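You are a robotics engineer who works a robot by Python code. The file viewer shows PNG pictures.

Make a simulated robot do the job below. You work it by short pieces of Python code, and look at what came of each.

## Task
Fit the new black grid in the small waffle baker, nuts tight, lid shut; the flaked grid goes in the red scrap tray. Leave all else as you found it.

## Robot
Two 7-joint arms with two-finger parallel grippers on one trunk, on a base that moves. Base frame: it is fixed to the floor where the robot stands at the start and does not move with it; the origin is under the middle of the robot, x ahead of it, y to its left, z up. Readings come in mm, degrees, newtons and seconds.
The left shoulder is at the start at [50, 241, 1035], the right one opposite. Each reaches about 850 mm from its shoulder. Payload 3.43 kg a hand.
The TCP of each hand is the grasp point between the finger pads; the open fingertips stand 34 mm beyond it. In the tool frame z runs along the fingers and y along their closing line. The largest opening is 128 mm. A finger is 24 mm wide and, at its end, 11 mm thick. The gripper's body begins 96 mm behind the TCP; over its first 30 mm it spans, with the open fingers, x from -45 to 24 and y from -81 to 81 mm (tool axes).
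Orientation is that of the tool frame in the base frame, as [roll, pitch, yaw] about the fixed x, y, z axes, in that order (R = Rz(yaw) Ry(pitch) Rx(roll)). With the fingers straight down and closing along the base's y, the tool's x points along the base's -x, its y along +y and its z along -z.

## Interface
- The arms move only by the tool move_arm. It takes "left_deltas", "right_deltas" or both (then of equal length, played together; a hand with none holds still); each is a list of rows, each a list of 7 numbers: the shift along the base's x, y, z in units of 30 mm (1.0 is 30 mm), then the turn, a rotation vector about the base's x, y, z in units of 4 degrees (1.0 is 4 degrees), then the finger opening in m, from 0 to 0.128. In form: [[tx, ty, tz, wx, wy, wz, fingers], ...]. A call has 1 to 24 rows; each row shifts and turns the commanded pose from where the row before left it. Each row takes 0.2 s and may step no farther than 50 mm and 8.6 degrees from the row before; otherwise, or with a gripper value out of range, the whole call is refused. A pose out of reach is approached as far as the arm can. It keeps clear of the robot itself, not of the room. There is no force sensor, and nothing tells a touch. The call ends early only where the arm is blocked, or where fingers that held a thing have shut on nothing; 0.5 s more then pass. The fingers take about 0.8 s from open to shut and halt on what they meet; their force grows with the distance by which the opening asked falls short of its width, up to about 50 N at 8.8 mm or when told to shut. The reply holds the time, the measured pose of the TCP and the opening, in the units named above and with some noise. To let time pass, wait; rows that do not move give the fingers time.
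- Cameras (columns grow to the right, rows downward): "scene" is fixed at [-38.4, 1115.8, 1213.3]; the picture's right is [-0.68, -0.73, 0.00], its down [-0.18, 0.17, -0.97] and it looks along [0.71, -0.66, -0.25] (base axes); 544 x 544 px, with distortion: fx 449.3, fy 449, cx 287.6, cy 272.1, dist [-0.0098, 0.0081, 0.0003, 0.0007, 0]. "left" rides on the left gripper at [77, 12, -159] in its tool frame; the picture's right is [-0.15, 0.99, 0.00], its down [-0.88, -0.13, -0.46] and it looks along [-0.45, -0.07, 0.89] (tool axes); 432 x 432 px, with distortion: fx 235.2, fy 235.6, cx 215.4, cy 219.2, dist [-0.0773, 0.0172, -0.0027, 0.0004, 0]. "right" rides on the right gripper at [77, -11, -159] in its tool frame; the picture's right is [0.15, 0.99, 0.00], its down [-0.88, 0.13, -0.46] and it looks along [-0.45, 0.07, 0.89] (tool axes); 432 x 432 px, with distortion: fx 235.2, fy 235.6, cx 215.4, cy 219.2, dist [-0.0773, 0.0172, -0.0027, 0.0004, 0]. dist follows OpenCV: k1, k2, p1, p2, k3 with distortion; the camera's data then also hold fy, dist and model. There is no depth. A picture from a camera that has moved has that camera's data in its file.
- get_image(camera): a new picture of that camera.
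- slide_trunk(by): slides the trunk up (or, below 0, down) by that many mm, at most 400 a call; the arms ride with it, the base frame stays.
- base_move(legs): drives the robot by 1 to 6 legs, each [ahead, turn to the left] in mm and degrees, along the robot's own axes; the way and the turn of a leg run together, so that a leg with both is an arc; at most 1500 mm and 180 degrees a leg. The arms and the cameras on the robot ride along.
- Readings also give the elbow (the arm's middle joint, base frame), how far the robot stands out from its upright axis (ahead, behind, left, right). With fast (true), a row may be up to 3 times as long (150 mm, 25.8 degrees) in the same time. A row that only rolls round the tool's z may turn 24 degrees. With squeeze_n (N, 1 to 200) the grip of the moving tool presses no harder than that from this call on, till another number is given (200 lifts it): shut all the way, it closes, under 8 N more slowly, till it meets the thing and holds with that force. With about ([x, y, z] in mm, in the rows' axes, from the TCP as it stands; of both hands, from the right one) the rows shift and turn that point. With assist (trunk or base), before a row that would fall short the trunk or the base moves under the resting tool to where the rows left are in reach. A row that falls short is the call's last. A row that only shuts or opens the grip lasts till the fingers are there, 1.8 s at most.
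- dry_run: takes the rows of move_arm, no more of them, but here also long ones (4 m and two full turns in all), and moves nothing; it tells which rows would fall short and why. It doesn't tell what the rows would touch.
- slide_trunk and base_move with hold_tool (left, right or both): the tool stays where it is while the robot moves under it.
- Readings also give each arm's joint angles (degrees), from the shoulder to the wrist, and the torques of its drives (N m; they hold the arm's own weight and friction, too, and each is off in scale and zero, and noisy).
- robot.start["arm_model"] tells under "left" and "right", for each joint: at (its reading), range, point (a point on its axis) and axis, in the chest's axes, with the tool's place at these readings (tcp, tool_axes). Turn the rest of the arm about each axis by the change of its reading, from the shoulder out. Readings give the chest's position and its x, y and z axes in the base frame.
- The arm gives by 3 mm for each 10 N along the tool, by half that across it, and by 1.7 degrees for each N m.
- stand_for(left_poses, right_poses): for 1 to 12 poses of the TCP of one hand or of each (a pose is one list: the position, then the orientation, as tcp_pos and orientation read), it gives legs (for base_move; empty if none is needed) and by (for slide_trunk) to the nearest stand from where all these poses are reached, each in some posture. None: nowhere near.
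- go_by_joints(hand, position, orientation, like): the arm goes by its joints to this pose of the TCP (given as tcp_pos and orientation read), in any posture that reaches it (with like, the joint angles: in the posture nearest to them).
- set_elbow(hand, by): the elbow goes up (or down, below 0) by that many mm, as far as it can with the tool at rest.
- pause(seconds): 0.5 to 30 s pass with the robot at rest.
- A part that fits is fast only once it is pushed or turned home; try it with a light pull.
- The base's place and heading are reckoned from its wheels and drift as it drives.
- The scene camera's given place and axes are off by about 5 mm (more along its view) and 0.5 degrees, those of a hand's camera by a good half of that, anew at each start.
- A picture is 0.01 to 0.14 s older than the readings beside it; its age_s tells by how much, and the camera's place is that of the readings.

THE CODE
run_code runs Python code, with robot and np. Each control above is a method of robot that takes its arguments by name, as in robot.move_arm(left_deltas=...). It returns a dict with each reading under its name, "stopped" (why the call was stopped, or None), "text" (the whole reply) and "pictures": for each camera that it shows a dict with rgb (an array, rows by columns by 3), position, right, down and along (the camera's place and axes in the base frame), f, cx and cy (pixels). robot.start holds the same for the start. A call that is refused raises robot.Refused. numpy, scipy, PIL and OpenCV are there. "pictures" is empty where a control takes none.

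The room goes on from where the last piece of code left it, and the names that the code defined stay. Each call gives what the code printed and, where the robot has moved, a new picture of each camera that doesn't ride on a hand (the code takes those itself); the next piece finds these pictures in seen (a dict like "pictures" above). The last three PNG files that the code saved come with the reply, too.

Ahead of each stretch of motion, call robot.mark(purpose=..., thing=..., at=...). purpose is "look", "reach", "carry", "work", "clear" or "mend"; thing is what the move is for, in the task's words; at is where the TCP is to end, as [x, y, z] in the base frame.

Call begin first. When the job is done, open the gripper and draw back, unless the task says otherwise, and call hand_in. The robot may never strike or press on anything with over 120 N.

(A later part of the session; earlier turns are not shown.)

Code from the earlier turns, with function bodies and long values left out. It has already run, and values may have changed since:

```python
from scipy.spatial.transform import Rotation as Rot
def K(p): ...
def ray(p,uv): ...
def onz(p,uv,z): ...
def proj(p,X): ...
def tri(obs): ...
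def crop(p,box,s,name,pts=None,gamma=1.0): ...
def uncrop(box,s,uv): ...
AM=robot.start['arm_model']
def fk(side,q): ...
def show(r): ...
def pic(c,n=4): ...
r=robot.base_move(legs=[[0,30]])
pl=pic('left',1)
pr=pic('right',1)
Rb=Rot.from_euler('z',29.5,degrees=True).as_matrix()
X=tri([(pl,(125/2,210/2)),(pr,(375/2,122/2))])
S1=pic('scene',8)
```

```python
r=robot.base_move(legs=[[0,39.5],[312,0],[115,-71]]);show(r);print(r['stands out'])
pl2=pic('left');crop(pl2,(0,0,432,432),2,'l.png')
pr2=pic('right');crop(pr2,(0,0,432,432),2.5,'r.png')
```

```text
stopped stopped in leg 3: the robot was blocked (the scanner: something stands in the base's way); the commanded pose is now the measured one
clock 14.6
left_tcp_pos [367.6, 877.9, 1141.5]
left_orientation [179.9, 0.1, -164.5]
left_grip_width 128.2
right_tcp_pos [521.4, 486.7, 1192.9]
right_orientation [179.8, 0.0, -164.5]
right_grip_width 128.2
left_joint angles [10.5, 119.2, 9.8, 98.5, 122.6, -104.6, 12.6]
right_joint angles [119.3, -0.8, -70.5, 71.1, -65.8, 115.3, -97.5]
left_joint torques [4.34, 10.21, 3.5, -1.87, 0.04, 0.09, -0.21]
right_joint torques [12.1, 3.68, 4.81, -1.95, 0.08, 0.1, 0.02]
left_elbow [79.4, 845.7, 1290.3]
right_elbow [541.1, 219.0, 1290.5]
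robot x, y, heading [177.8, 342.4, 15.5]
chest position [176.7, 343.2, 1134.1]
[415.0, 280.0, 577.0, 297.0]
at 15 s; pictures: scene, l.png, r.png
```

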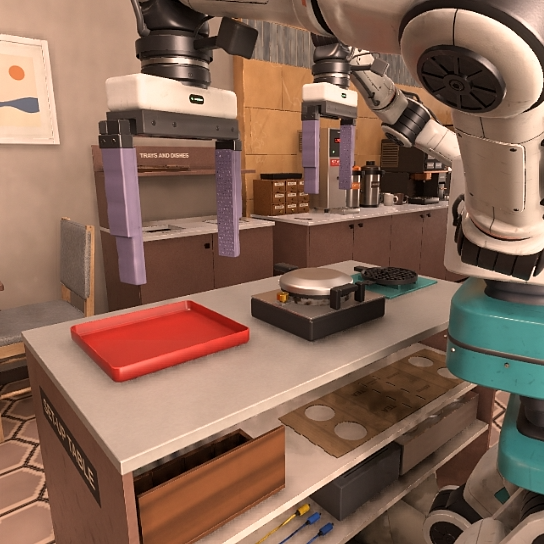

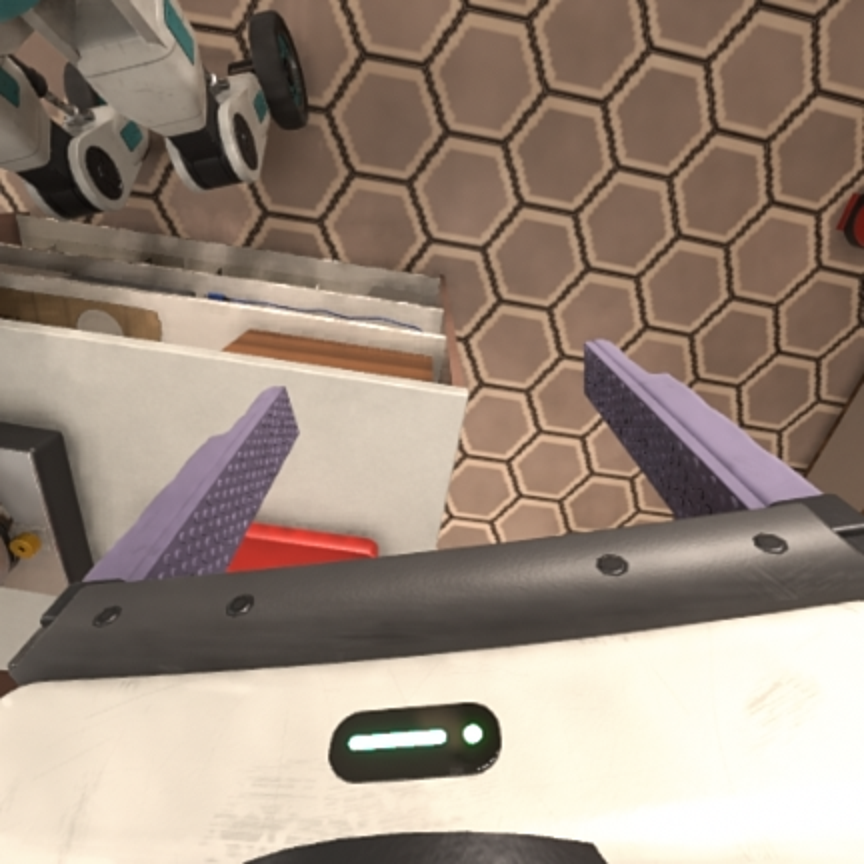

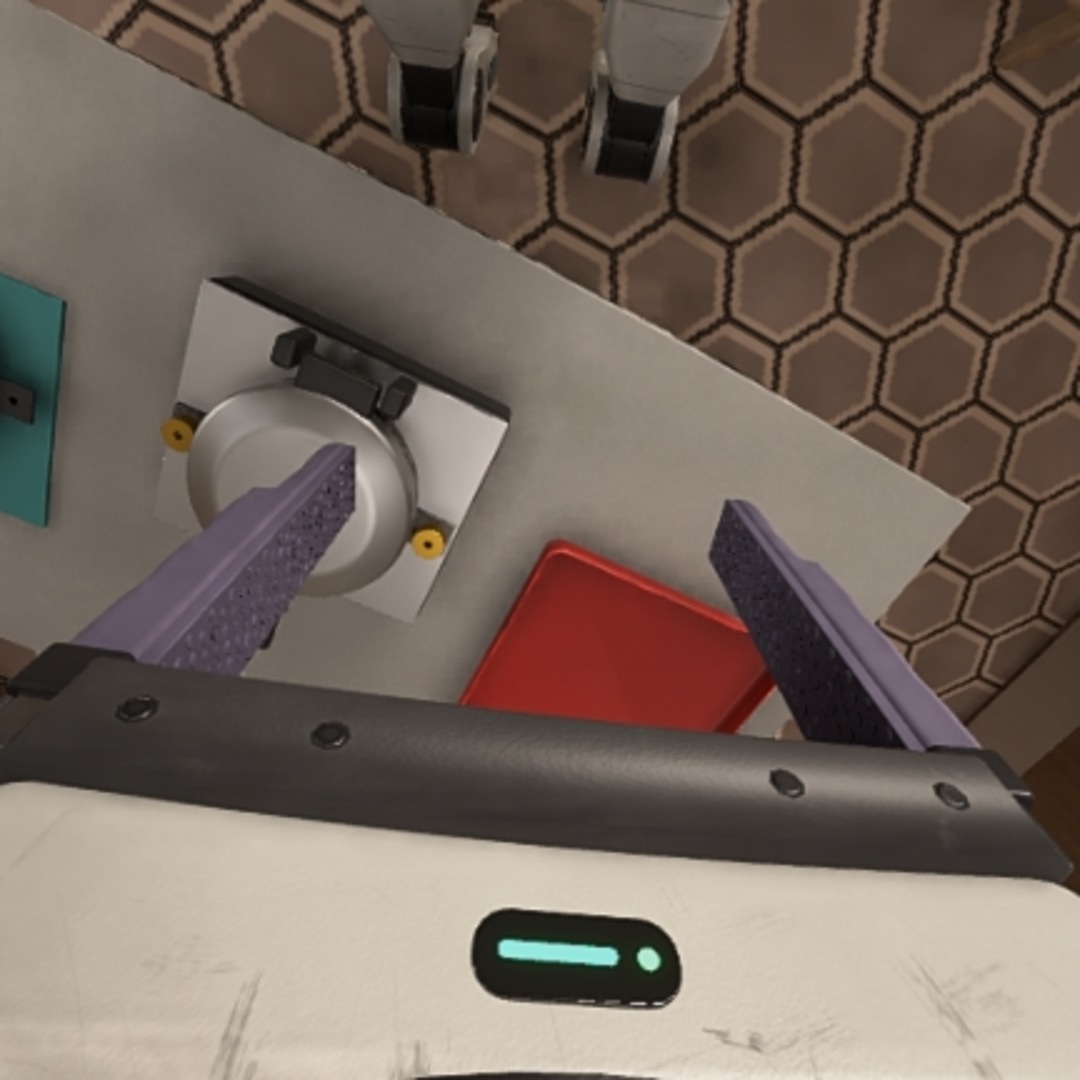

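```python
crop(pr2,(0,90,230,280),6,'r.png',gamma=.7)
crop(pl2,(0,200,80,310),10,'l.png',gamma=.8)
```

```text
at 15 s; pictures: r.png, l.png
```

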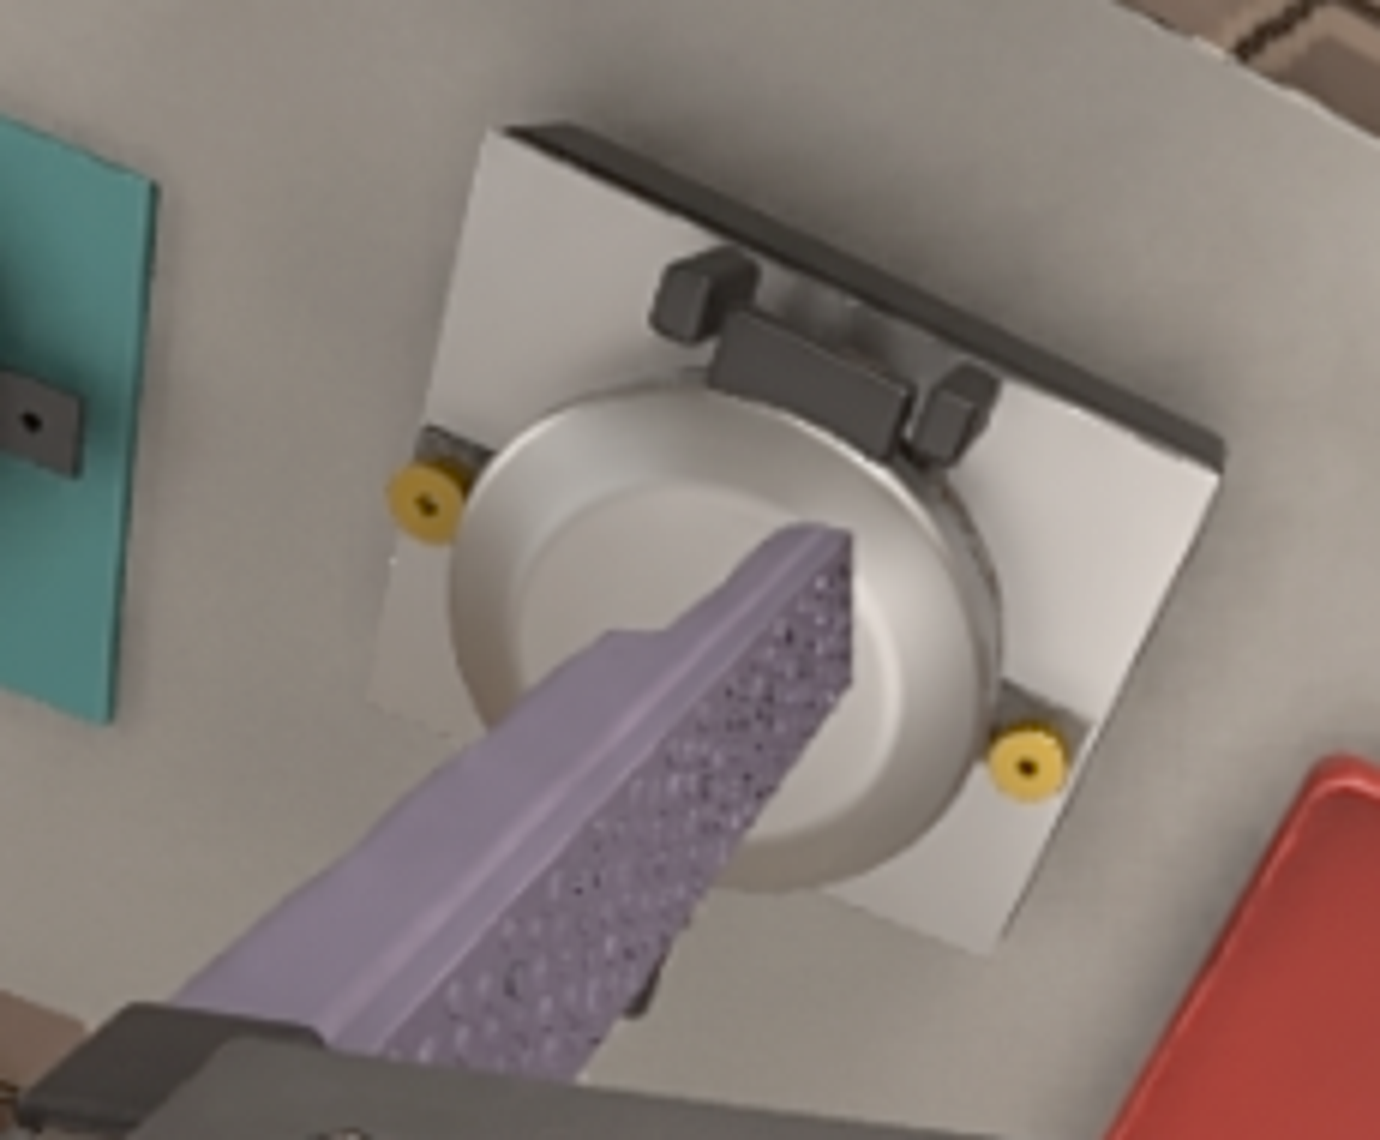

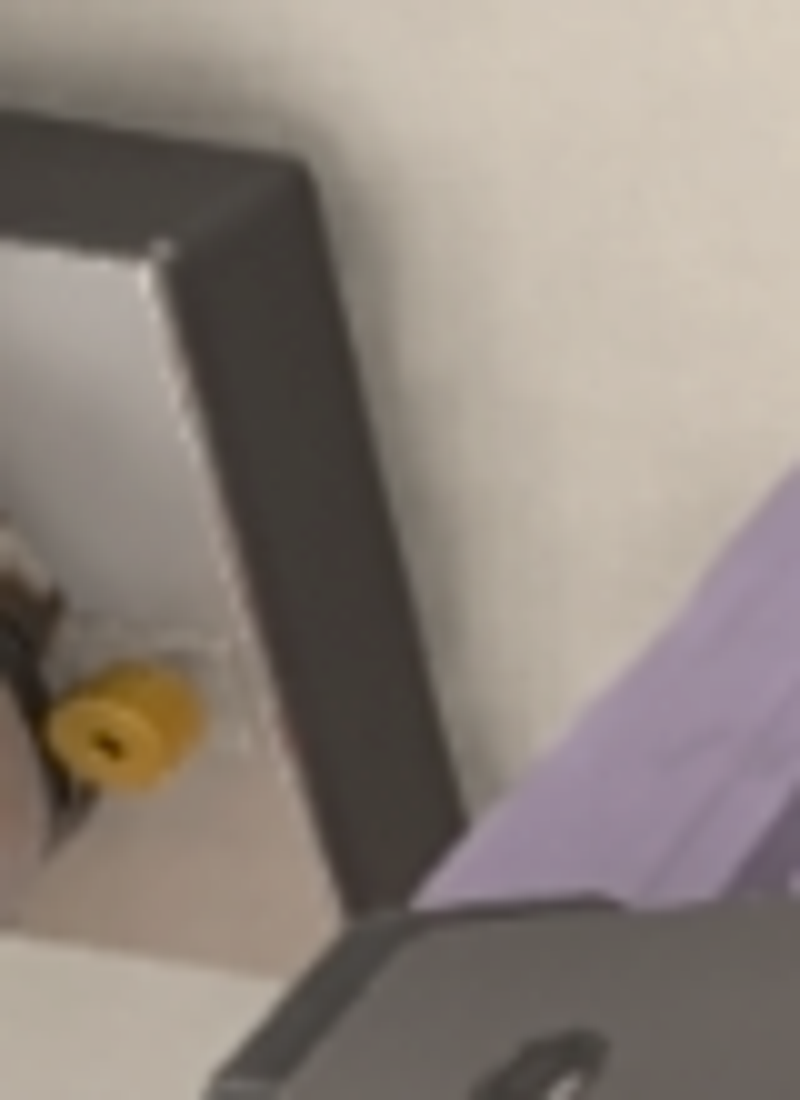

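```python
r=robot.base_move(legs=[[0,-16.5],[22,0]]);show(r);print(r['stands out'])
pl3=pic('left');crop(pl3,(0,0,432,432),2.5,'l.png')
pr3=pic('right');crop(pr3,(0,0,432,432),2.5,'r.png')
```

```text
stopped stopped in leg 2: the robot was blocked (the scanner: something stands in the base's way); the commanded pose is now the measured one
clock 17.7
left_tcp_pos [508.0, 802.3, 1140.3]
left_orientation [179.8, 0.0, 179.4]
left_grip_width 128.2
right_tcp_pos [547.8, 383.8, 1192.8]
right_orientation [179.9, 0.0, 179.3]
right_grip_width 128.2
left_joint angles [10.5, 119.2, 9.9, 98.6, 122.6, -104.5, 12.7]
right_joint angles [119.2, -0.8, -70.5, 71.1, -65.8, 115.3, -97.5]
left_joint torques [4.31, 10.16, 3.53, -1.83, 0.02, 0.1, -0.19]
right_joint torques [12.1, 3.81, 5.2, -1.97, 0.05, 0.12, 0.0]
left_elbow [222.7, 852.7, 1291.2]
right_elbow [490.4, 119.2, 1292.1]
robot x, y, heading [180.3, 343.9, -0.6]
chest position [176.8, 343.2, 1134.1]
[415.0, 280.0, 577.0, 297.0]
at 18 s; pictures: scene, l.png, r.png
```

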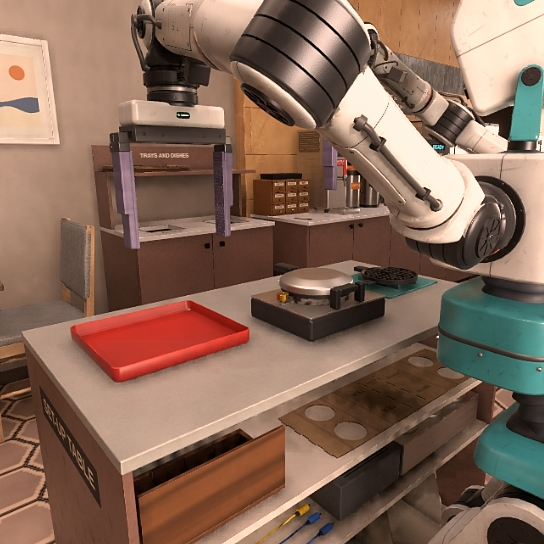

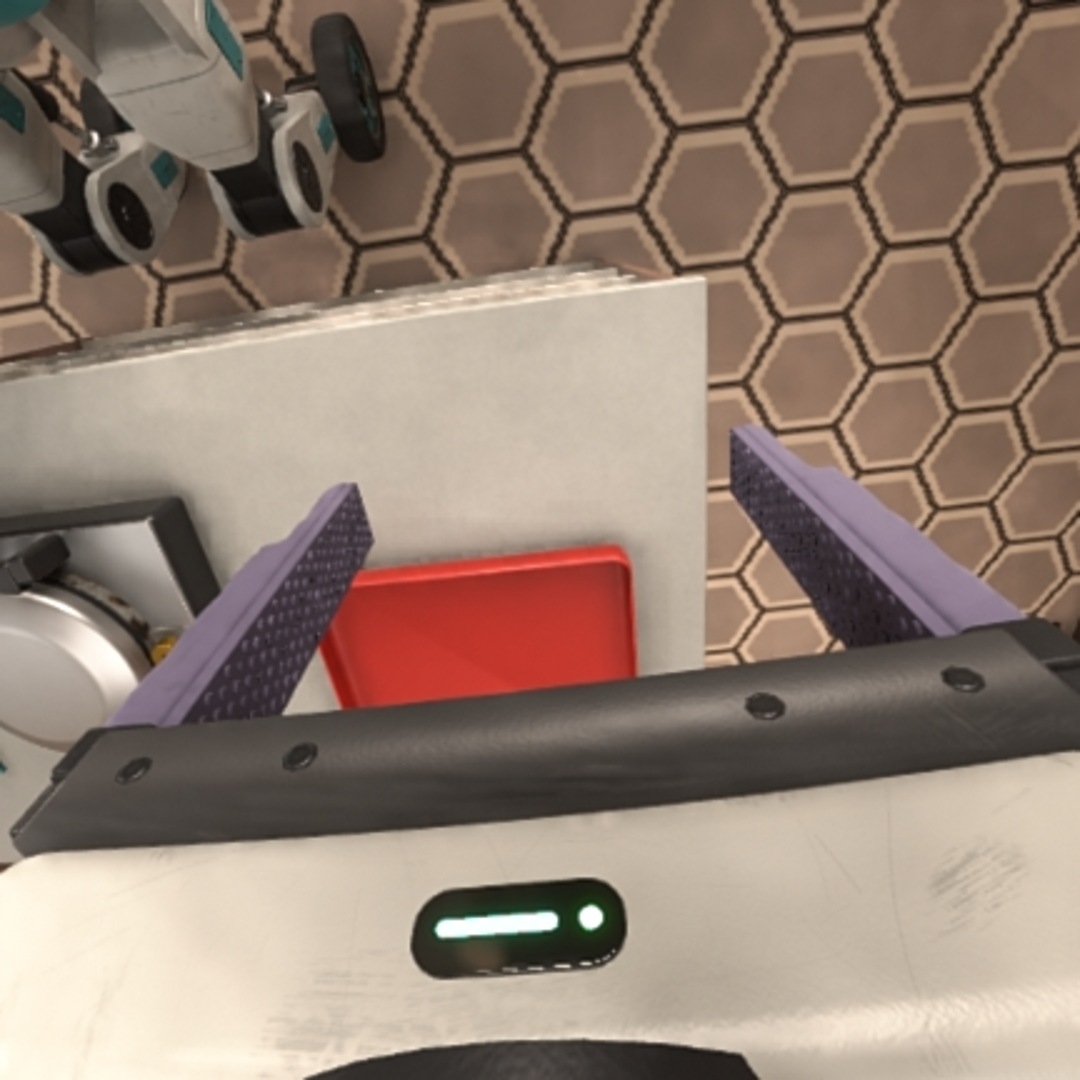

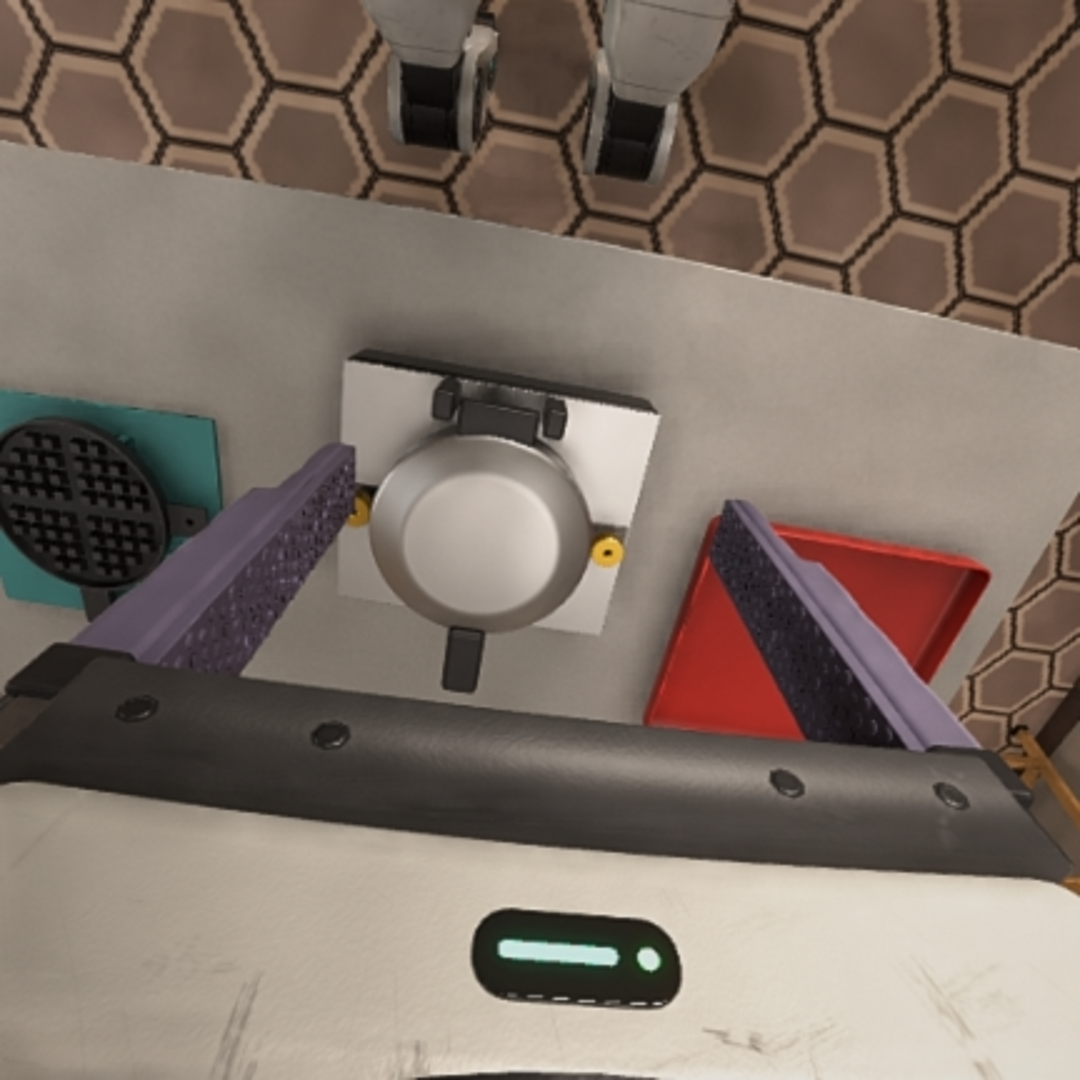

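```python
crop(pr3,(120,130,280,290),8,'r.png',gamma=.7)
crop(pl3,(0,180,110,320),8,'l.png',gamma=.8)
S2=pic('scene',8)
crop(S1,(245,250,395,345),9,'s.png',gamma=0.7)
```

```text
at 18 s; pictures: r.png, l.png, s.png
```

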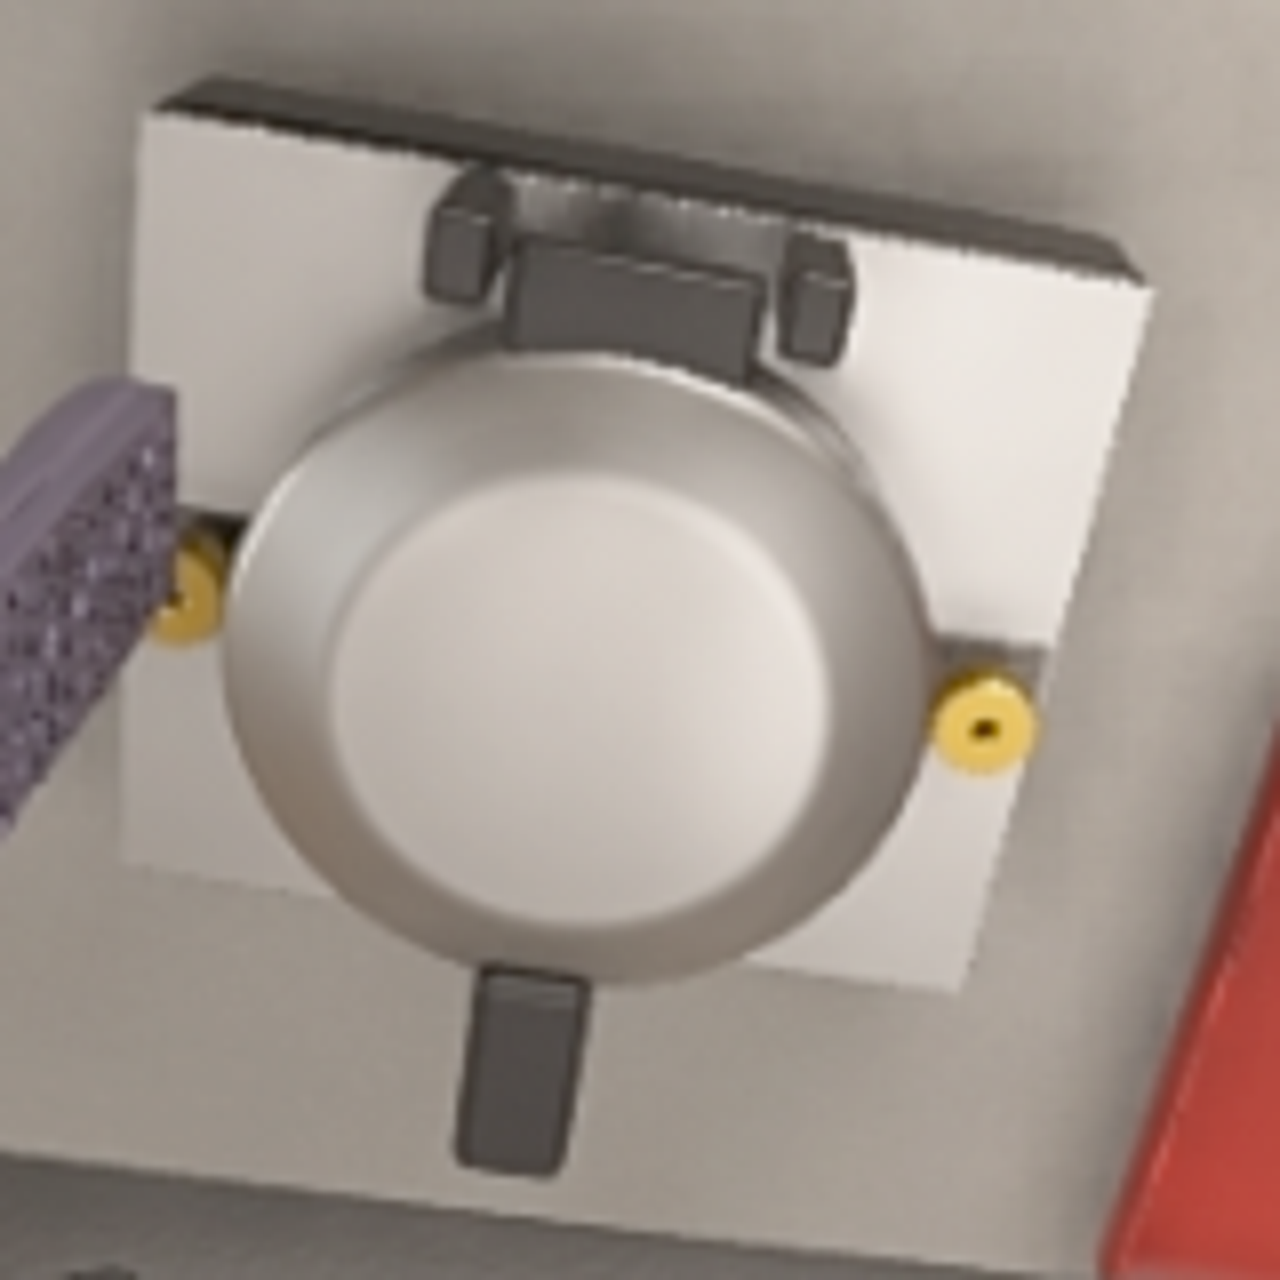

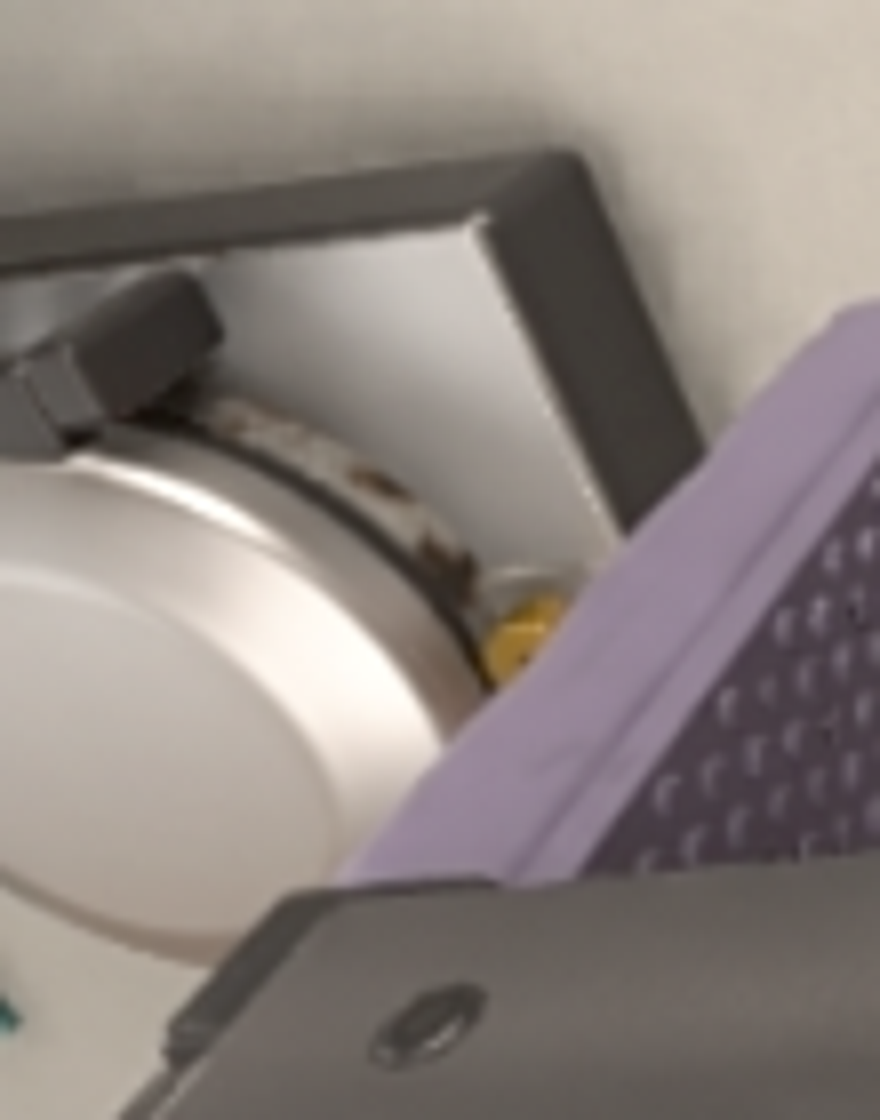

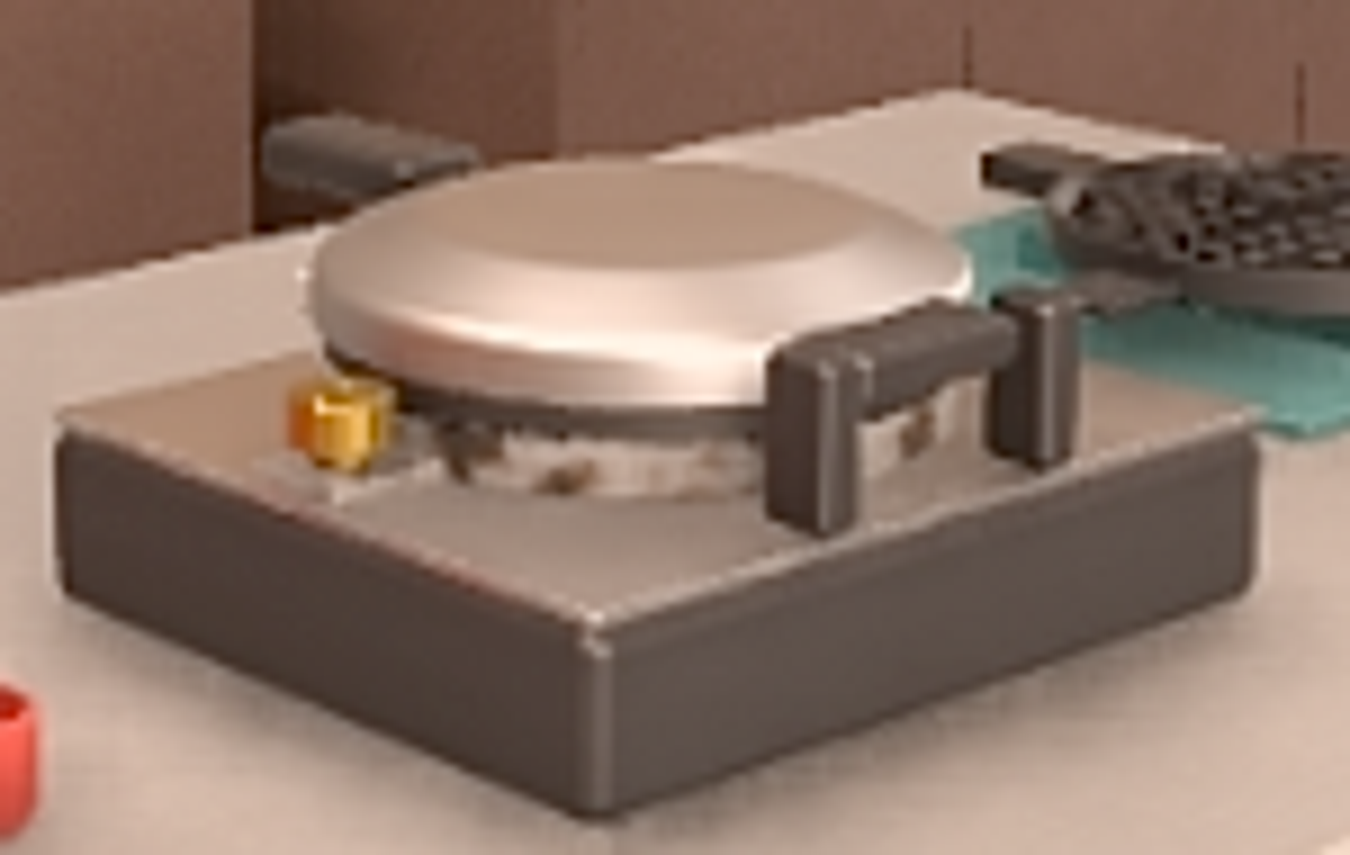

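```python
def Rof(o): return Rot.from_euler('xyz',o,degrees=True).as_matrix()
def pose(r,s): return np.array(r[s+'_tcp_pos'],float),Rof(r[s+'_orientation'])
def pic(c,n=6):
    rs=[robot.get_image(camera=c) for i in range(n)]
    ps=[r['pictures'][c] for r in rs]
    p=dict(ps[-1]);p['rgb']=np.mean([q['rgb'].astype(float) for q in ps],0).round().astype(np.uint8)
    for k in ['position','right','down','along']: p[k]=np.mean([q[k] for q in ps],0)
    p['reading']=rs[-1];p['cam']=c;p['all']=[{k:v for k,v in r.items() if k!='pictures'} for r in rs]
    return p
rs=[robot.get_image(camera='right') for i in range(5)]
print(rs[0].keys()); print(rs[0]['text'])
for q in rs: print(q.get('right_tcp_pos'),q.get('right_orientation'),q['pictures']['right']['position'],q['pictures']['right']['along']*1000,q['pictures']['right']['rgb'][100,100])
```

```text
dict_keys(['stopped', 'text', 'taken', 'pictures'])
taken
None None [ 469.3  373.8 1349.9] [ 450.3   63.2 -890.6] [133 123 114]
None None [ 469.3  373.8 1349.9] [ 450.3   63.2 -890.6] [126 117 108]
None None [ 469.3  373.8 1349.9] [ 450.3   63.2 -890.6] [137 128 117]
None None [ 469.3  373.8 1349.9] [ 450.3   63.2 -890.6] [135 127 116]
None None [ 469.3  373.8 1349.9] [ 450.3   63.2 -890.6] [143 134 123]
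at 18 s; pictures: none, as the robot has not moved
```

```python
def camR(p): return np.stack([p['right'],p['down'],p['along']],1)
rd={'p0_left':robot.start,'p0_right':robot.start,
'pl':dict(left_tcp_pos=[55.0,564.4,1140.0],left_orientation=[179.9,0.1,-150.4]),'pr':dict(right_tcp_pos=[299.3,221.8,1192.2],right_orientation=[179.9,0,-150.5]),
'pl2':dict(left_tcp_pos=[367.6,877.9,1141.5],left_orientation=[179.9,0.1,-164.5]),'pr2':dict(right_tcp_pos=[521.4,486.7,1192.9],right_orientation=[179.8,0,-164.5]),'pl3':r,'pr3':r}
for n,s in [('p0_left','left'),('pl','left'),('pl2','left'),('pl3','left'),('p0_right','right'),('pr','right'),('pr2','right'),('pr3','right')]:
    p=globals()[n];t,R=pose(rd[n],s);p['cam']=s;p['t']=t;p['R']=R
    print(n,R.T@(p['position']-t),np.round(R.T@camR(p)*1000).T.ravel())
for p,n in [(pl3,'l.png'),(pr3,'r.png')]:
    pts=[p['t']+p['R']@np.array([x,y,z]) for x in(-12,12) for y in(-75,-64,64,75) for z in (34,0,-30)]
    crop(p,(90,160,340,260),5.5,n,pts=pts,gamma=.7)
```

```text
p0_left [  77.5   11.3 -159.3] [-146.  989.   -0. -881. -130. -455. -450.  -66.  890.]
pl [  75.8   12.5 -159.1] [-148.  989.   -1. -881. -133. -454. -449.  -67.  891.]
pl2 [  76.7   11.7 -157.9] [-145.  989.    1. -881. -129. -455. -450.  -67.  890.]
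pl3 [  76.4   12.9 -158.8] [-147.  989.    2. -880. -130. -456. -451.  -68.  890.]
p0_right [  78.3   -9.5 -157.9] [ 146.  989.   -1. -880.  130. -456. -452.   67.  890.]
pr [  77.4  -10.2 -156.8] [ 147.  989.    1. -880.  132. -457. -452.   66.  889.]
pr2 [  78.1  -10.7 -157.4] [ 149.  989.    3. -881.  134. -454. -450.   65.  891.]
pr3 [  78.4  -10.7 -157.1] [ 147.  989.   -0. -881.  131. -454. -449.   67.  891.]
at 18 s; pictures: l.png, r.png
```

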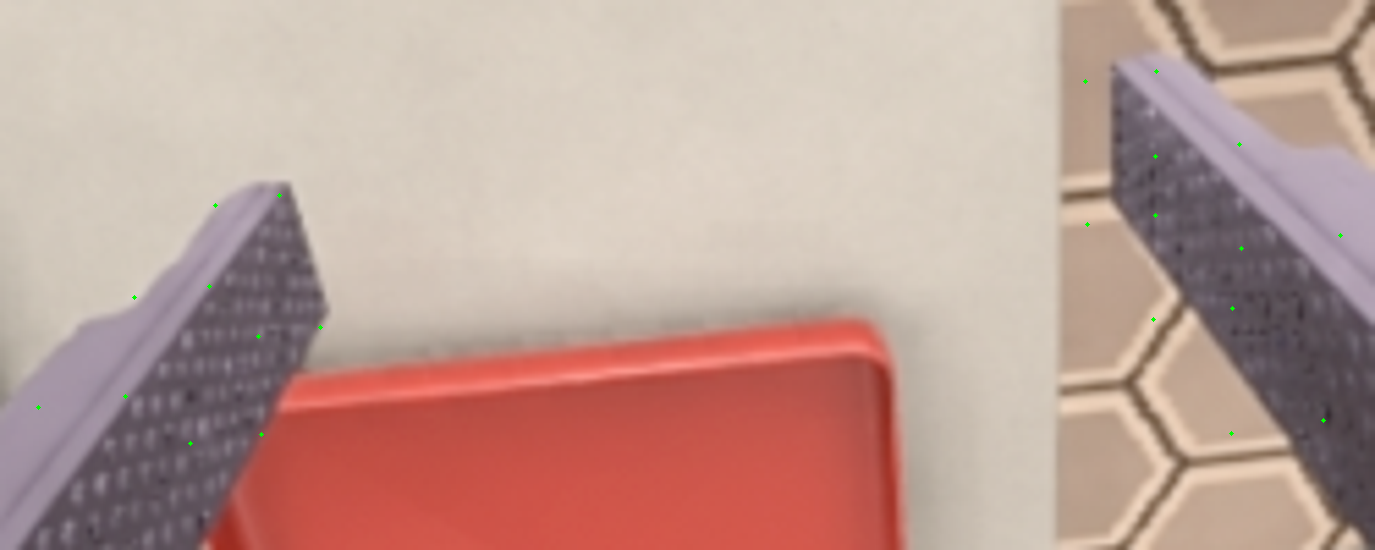

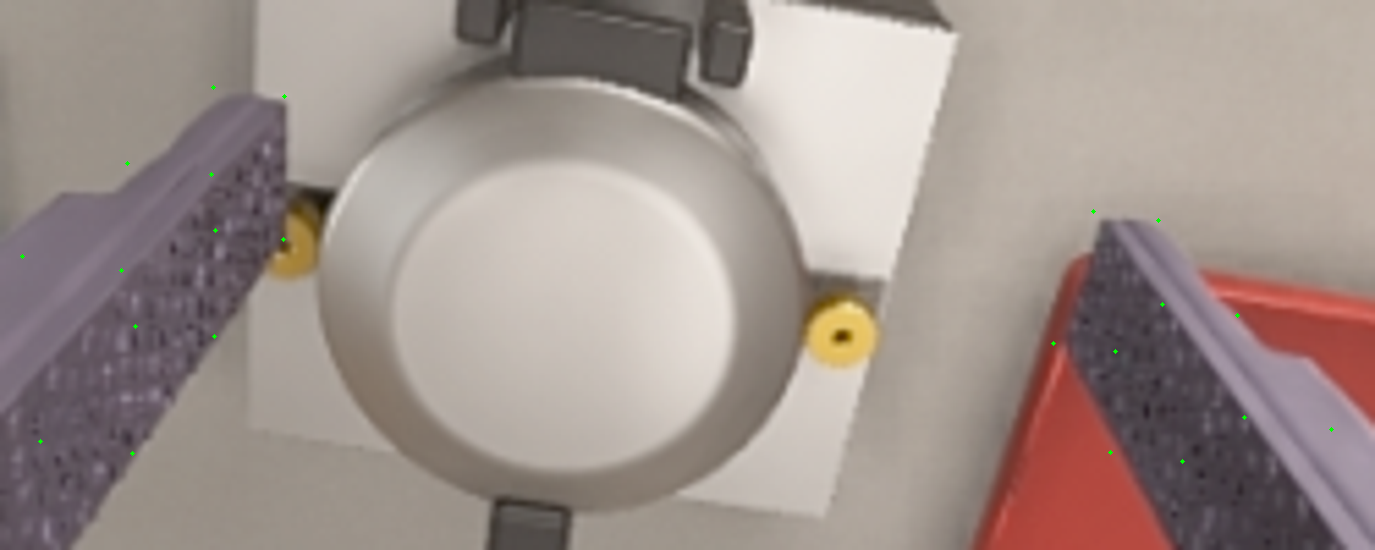

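```python
from scipy.optimize import least_squares
V={'pl2':pl2,'pr2':pr2,'pl3':pl3,'pr3':pr3,'S':S1}
S1['cam']='scene'
EP={'pl2':1,'pr2':1}
OBS=[];FOBS=[]
def add(v,box,s,d,sig=.5):
    for k,uv in d.items(): OBS.append((v,k,np.array(uncrop(box,s,uv)),sig))
add('pr3',(120,130),8,dict(FR=(143,109),FL=(1154,288),BL=(961,994),BR=(121,860),nutL=(985,728),nutR=(175,600),HR=(456,1165),HL=(560,1177),hR=(478,990),hL=(586,1003),pL=(846,281),pR=(493,219)))
add('pr2',(0,90),6,dict(FR=(489,128),FL=(1224,476),BL=(990,956),BR=(365,700),nutL=(1027,767),nutR=(426,505),pL=(972,401),pR=(708,283),HL=(642,1018)))
add('pl2',(0,200),10,dict(FL=(160,255),nutL=(105,743)))
add('pl3',(0,180),8,dict(FL=(480,220),pL=(68,348)))
add('S',(245,250),9,dict(FL=(594,632),BL=(52,417),FR=(1260,413),pL=(826,366),pR=(1046,309),nutL=(340,390),HL=(268,133),HR=(340,116),hL=(403,162),hR=(478,150)),.7)
for cam,d in [('left',{(12,-1):(289,182),(-12,-1):(329,311),(12,1):(1112,63),(-12,1):(1113,203)}),('right',{(12,-1):(286,101),(-12,-1):(285,238),(12,1):(1102,219),(-12,1):(1066,345)})]:
    for (x,sg),uv in d.items(): FOBS.append((cam,x,sg,64.1,np.array(uncrop((90,160),5.5,uv))))
def orth(M):
    u,_,vt=np.linalg.svd(M);return u@vt
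MOUNT={}
for s,ps in [('left',[p0_left,pl,pl2,pl3]),('right',[p0_right,pr,pr2,pr3])]:
    MOUNT[s]=(np.mean([p['R'].T@(p['position']-p['t']) for p in ps],0),orth(np.mean([p['R'].T@camR(p) for p in ps],0)))
CE={c:np.zeros(6) for c in ['left','right','scene']}
def fix(p,ce=None,ep=None,dv=None):
    e=(ce or CE)[p['cam']];R=orth(camR(p));o=p['position']+R@e[:3];R=R@Rot.from_rotvec(np.radians(e[3:])).as_matrix()
    if ep is not None:
        Q=Rot.from_euler('z',ep[2],degrees=True).as_matrix();c=np.array([178,343,0]);o=Q@(o-c)+c+np.array([ep[0],ep[1],0]);R=Q@R
    if dv is not None:
        o=o+dv[:3];R=Rot.from_rotvec(np.radians(dv[3:])).as_matrix()@R
    q=dict(p);q.update(position=o,right=R[:,0],down=R[:,1],along=R[:,2]);return q
def toolcam(s,ce=None):
    q=dict(V['pl3' if s=='left' else 'pr3']);o,R=MOUNT[s];q.update(position=o,right=R[:,0],down=R[:,1],along=R[:,2]);return fix(q,ce)
PTS={}
SAMEZ=[['FL','FR','BL','BR'],['nutL','nutR'],['pL','pR'],['HL','HR','hL','hR']]
def ba(verbose=True):
    global CE,PTS,VF
    names=sorted({o[1] for o in OBS});vs=list(V)
    for n in names:
        if n not in PTS:
            ob=[(V[o[0]],o[2]) for o in OBS if o[1]==n]
            PTS[n]=onz(ob[0][0],ob[0][1],900)
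    def unpack(x):
        ce={'left':x[:6],'right':x[6:12],'scene':x[12:18]};ep=x[18:21];fg=x[21:24]
        dv={v:x[24+6*i:30+6*i] for i,v in enumerate(vs)};k=24+6*len(vs)
        P={n:x[k+3*i:k+3*i+3] for i,n in enumerate(names)}
        return ce,ep,fg,dv,P
    def res(x):
        ce,ep,fg,dv,P=unpack(x);out=[]
        for v in vs:
            q=fix(V[v],ce,ep if v in EP else None,dv[v]);ob=[o for o in OBS if o[0]==v]
            if ob: out.append(((proj(q,[P[o[1]] for o in ob])-np.array([o[2] for o in ob]))/np.array([[o[3]] for o in ob])).ravel())
        tc={s:toolcam(s,ce) for s in ['left','right']}
        for cam,xx,sg,h,uv in FOBS: out.append((proj(tc[cam],[xx+np.sign(xx)*fg[0],sg*(h+fg[1]),34+fg[2]])[0]-uv)/.4)
        out+=[ce['left']/[3,3,4,.3,.3,.3],ce['right']/[3,3,4,.3,.3,.3],ce['scene']/[10,6,12,.6,1,.6],ep/[1.5,1.5,.3],fg/[.5,.5,.7]]
        out+=[dv[v]/[.4,.4,.4,.07,.07,.07] for v in vs]
        for g in SAMEZ:
            z=np.array([P[n][2] for n in g if n in P]);out.append((z-z.mean())/.2)
        return np.concatenate(out)
    x0=np.concatenate([CE['left'],CE['right'],CE['scene'],np.zeros(6+6*len(vs))]+[PTS[n] for n in names])
    sol=least_squares(res,x0,loss='soft_l1',f_scale=2,x_scale='jac')
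    CE,ep,fg,dv,P=unpack(sol.x);PTS.update(P)
    VF={v:fix(V[v],CE,ep if v in EP else None,dv[v]) for v in vs}
    sd=np.sqrt(np.diag(np.linalg.pinv(sol.jac.T@sol.jac)));SD=unpack(sd)
    if verbose:
        with np.printoptions(precision=2): print(CE,ep,fg,'rms',np.sqrt(np.mean(sol.fun**2)))
        for n in names: print(n,P[n],SD[4][n],[(o[0],round(float(np.linalg.norm(proj(VF[o[0]],P[n])[0]-o[2])),1)) for o in OBS if o[1]==n])
ba()
```

```text
{'left': array([-2.03,  1.84,  3.21, -0.28, -0.06,  0.04]), 'right': array([-1.39, -0.54,  1.4 ,  0.2 ,  0.06, -0.05]), 'scene': array([ 5.4 , -0.83, -2.03,  0.07, -0.4 ,  0.17])} [-0.34  0.91  0.03] [-0.54  0.23 -0.08] rms 0.3458920489899221
BL [780.8 473.6 891.4] [2.8 1.6 2.9] [('pr3', 0.3), ('pr2', 0.3), ('S', 0.3)]
BR [769.8 227.9 891.4] [2.9 2.5 2.9] [('pr3', 0.3), ('pr2', 0.3)]
FL [568.5 483.1 891.4] [1.5 1.2 2.9] [('pr3', 0.3), ('pr2', 0.2), ('pl2', 0.0), ('pl3', 0.3), ('S', 0.6)]
FR [559.4 236.5 891.4] [1.6 2.  2.9] [('pr3', 0.2), ('pr2', 0.1), ('S', 0.3)]
HL [817.7 364.5 947.3] [3.4 1.7 3.3] [('pr3', 0.4), ('pr2', 0.4), ('S', 0.4)]
HR [818.  335.2 947.3] [3.4 1.9 3.3] [('pr3', 0.0), ('S', 0.2)]
hL [759.  365.5 947.3] [2.9 1.7 3.3] [('pr3', 0.1), ('S', 0.4)]
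hR [758.6 337.4 947.3] [2.9 1.8 3.3] [('pr3', 0.2), ('S', 0.4)]
nutL [680.7 459.1 919. ] [2.1 1.3 3.2] [('pr3', 0.2), ('pr2', 0.2), ('pl2', 0.1), ('S', 0.3)]
nutR [672.4 251.5 919. ] [2.2 2.1 3.2] [('pr3', 0.3), ('pr2', 0.2)]
pL [566.8 404.8 937.3] [1.4 1.2 2.8] [('pr3', 0.4), ('pr2', 0.4), ('pl3', 0.2), ('S', 0.5)]
pR [564.1 325.7 937.3] [1.4 1.4 2.8] [('pr3', 0.3), ('pr2', 0.3), ('S', 0.1)]
at 18 s; pictures: none, as the robot has not moved
```

```python
from scipy.spatial.transform import Slerp
YAW=-2.3
def Rz(a): return Rot.from_euler('z',a,degrees=True).as_matrix()
def Ry(a): return Rot.from_euler('y',a,degrees=True).as_matrix()
def Rx(a): return Rot.from_euler('x',a,degrees=True).as_matrix()
D0=np.diag([-1.,1,-1])
def Rt(yaw,tilt=0): return Rz(yaw)@Ry(-tilt)@D0
last=r
CMD={s:[*pose(r,s),128.] for s in ['left','right']}
for s,p in [('left',pl3),('right',pr3)]:
    Rc=orth(camR(p))@MOUNT[s][1].T;tc=p['position']-Rc@MOUNT[s][0]
    CMD[s][0]=(CMD[s][0]+tc)/2;CMD[s][1]=orth(CMD[s][1]+Rc)
def rows(s,poses,start=None):
    t,R,g=start or CMD[s];out=[]
    for t2,R2,g2 in poses:
        out.append([*((t2-t)/30),*(np.degrees(Rot.from_matrix(R2@R.T).as_rotvec())/4),float(np.clip(g2,0,128))/1000]);t,R=t2,R2
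    return [[float(x) for x in row] for row in out]
LOG=[]
def run(left=None,right=None,quiet=False,**kw):
    global last
    P={k:v for k,v in dict(left=left,right=right).items() if v}
    n=max(len(v) for v in P.values())
    P={k:v+[v[-1]]*(n-len(v)) for k,v in P.items()}
    for i in range(0,n,24):
        last=robot.move_arm(**{k+'_deltas':rows(k,v[i:i+24]) for k,v in P.items()},**kw)
        for k,v in P.items():
            e=v[i:i+24][-1];CMD[k]=[np.array(e[0],float),e[1].copy(),e[2]]
        LOG.append(({k:[np.copy(x) for x in CMD[k]] for k in CMD},{k:v for k,v in last.items() if k!='pictures'}))
        if last['stopped']:
            print('STOPPED',last['text']);break
    if not quiet:
        for k in P: rep(k)
    return last
def rep(k):
    t,R=pose(last,k)
    with np.printoptions(precision=2):
        print(k,'t',last['clock'],'pos',t,'err',t-CMD[k][0],'rot err',np.degrees(Rot.from_matrix(R@CMD[k][1].T).as_rotvec()),'grip',last[k+'_grip_width'])
        print('   q',last[k+'_joint angles'],'tq',last[k+'_joint torques'],'elbow',last[k+'_elbow'],'chest',last['chest position'])
def ease(n,a=.3):
    x=np.linspace(0,1,2001);v=np.minimum(1,np.minimum(x,1-x)/a);v=np.sin(v*np.pi/2)**1.5;c=np.cumsum(v);c=(c-c[0])/(c[-1]-c[0])
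    return np.interp(np.arange(1,n+1)/n,x,c)
def path(s,pts,R1=None,g1=None,n=None,vmax=38,wmax=7.5,start=None,rad=60,rspan=(0,1),gspan=(0,1),Rfun=None):
    t0,R0,g0=start or CMD[s];R1=R0 if R1 is None else R1;g1=g0 if g1 is None else g1
    W=[np.array(t0,float)]+[np.array(p,float) for p in pts];C=[W[0]]
    for i in range(1,len(W)-1):
        a,b,c=W[i-1:i+2];la,lc=np.linalg.norm(a-b),np.linalg.norm(c-b)
        pa=b+(a-b)/la*min(rad,la/2);pc=b+(c-b)/lc*min(rad,lc/2)
        C+=[(1-u)**2*pa+2*u*(1-u)*b+u*u*pc for u in np.linspace(0,1,15)]
    C=np.array(C+[W[-1]]);L=np.concatenate([[0],np.cumsum(np.linalg.norm(np.diff(C,axis=0),axis=1)+1e-9)])
    rv=Rot.from_matrix(R1@R0.T).as_rotvec();ang=np.degrees(np.linalg.norm(rv))
    if n is None: n=int(np.ceil(1.37*max(L[-1]/vmax,ang/wmax/(rspan[1]-rspan[0]),2)))
    out=[]
    for u in ease(n):
        ur=np.clip((u-rspan[0])/(rspan[1]-rspan[0]),0,1);ug=np.clip((u-gspan[0])/(gspan[1]-gspan[0]),0,1)
        out.append((np.array([np.interp(u*L[-1],L,C[:,k]) for k in range(3)]),Rfun(ur) if Rfun else Rot.from_rotvec(rv*ur).as_matrix()@R0,g0+(g1-g0)*ug))
    return out
def dry(s,poses):
    k=int(np.ceil(len(poses)/24));ps=poses[k-1::k]
    if ps[-1] is not poses[-1]: ps=ps+[poses[-1]]
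    print(robot.dry_run(**{s+'_deltas':rows(s,ps[:24])})['text'])
q=VF['pr3']
pc=[onz(q,uncrop((120,130),8,uv),938) for uv in [(813,318),(460,258)]];print(pc,np.mean(pc,0))
print([onz(q,uncrop((120,130),8,uv),938) for uv in [(520,245),(760,285)]])
ex,ey,ez=Rz(YAW).T
HINGE=np.array([*np.mean(pc,0)[:2],928.])
def lidpt(a,r=224,h=12): return HINGE+Rz(YAW)@Ry(-a)@np.array([r,0,h])
def lidpose(a,g=0):
    R=Rt(YAW,18-8*a/105);return (lidpt(a)-18*R[:,2],R,g)
print(lidpt(0),lidpose(0)[0],lidpose(105)[0])
t,R,_=lidpose(0)
P=path('right',[t+[0,0,60]],R,64)
dry('right',P[::3]+[lidpose(a) for a in range(0,116,10)])
```

```text
[array([575.9, 398.2, 938. ]), array([573.1, 319.8, 938. ])] [574.5 359.  938. ]
[array([568.5, 332.6, 938. ]), array([570.2, 385.6, 938. ])]
[798.3 350.  940. ] [792.8 350.2 957.1] [ 501.9  361.9 1159. ]
every row is in reach
at 18 s; pictures: scene
```

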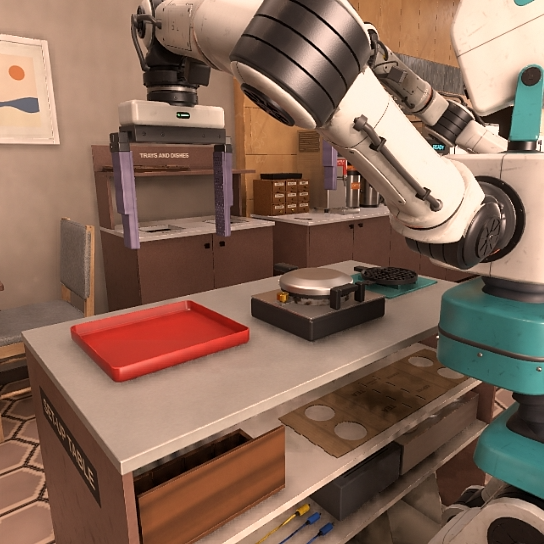

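```python
t,R,_=lidpose(0)
robot.mark(purpose='reach',thing='waffle baker lid handle',at=t.tolist())
run(right=path('right',[t+[-25,0,90],t+[-3,0,45]],R,64))
def snap(name,c,n=6):
    p=pic(c,n)
    if c!='scene': p['t'],p['R']=pose(last,c);p['cmd']=[np.copy(x) for x in CMD[c]];p['g']=last[c+'_grip_width']
    PICS[name]=p;return p
PICS={}
p=snap('r4','right');crop(fix(p),(0,0,432,300),3,'r.png',pts=list(PTS.values()),gamma=.8)
p=snap('s4','scene');crop(fix(p),(230,200,400,345),7,'s.png',gamma=.8)
```

```text
right t 20.4 pos [ 789.6  350.9 1000.8] err [-0.17  0.66 -1.32] rot err [-0.1  -0.2  -0.03] grip 64.9
   q [106.6, -1.3, -102.0, 54.8, -84.8, 79.8, -122.7] tq [16.62, 2.44, 4.95, -1.73, -0.3, -0.12, 0.0] elbow [522.6, 123.3, 1218.4] chest [177.6, 341.8, 1134.6]
at 20 s; pictures: scene, r.png, s.png
```

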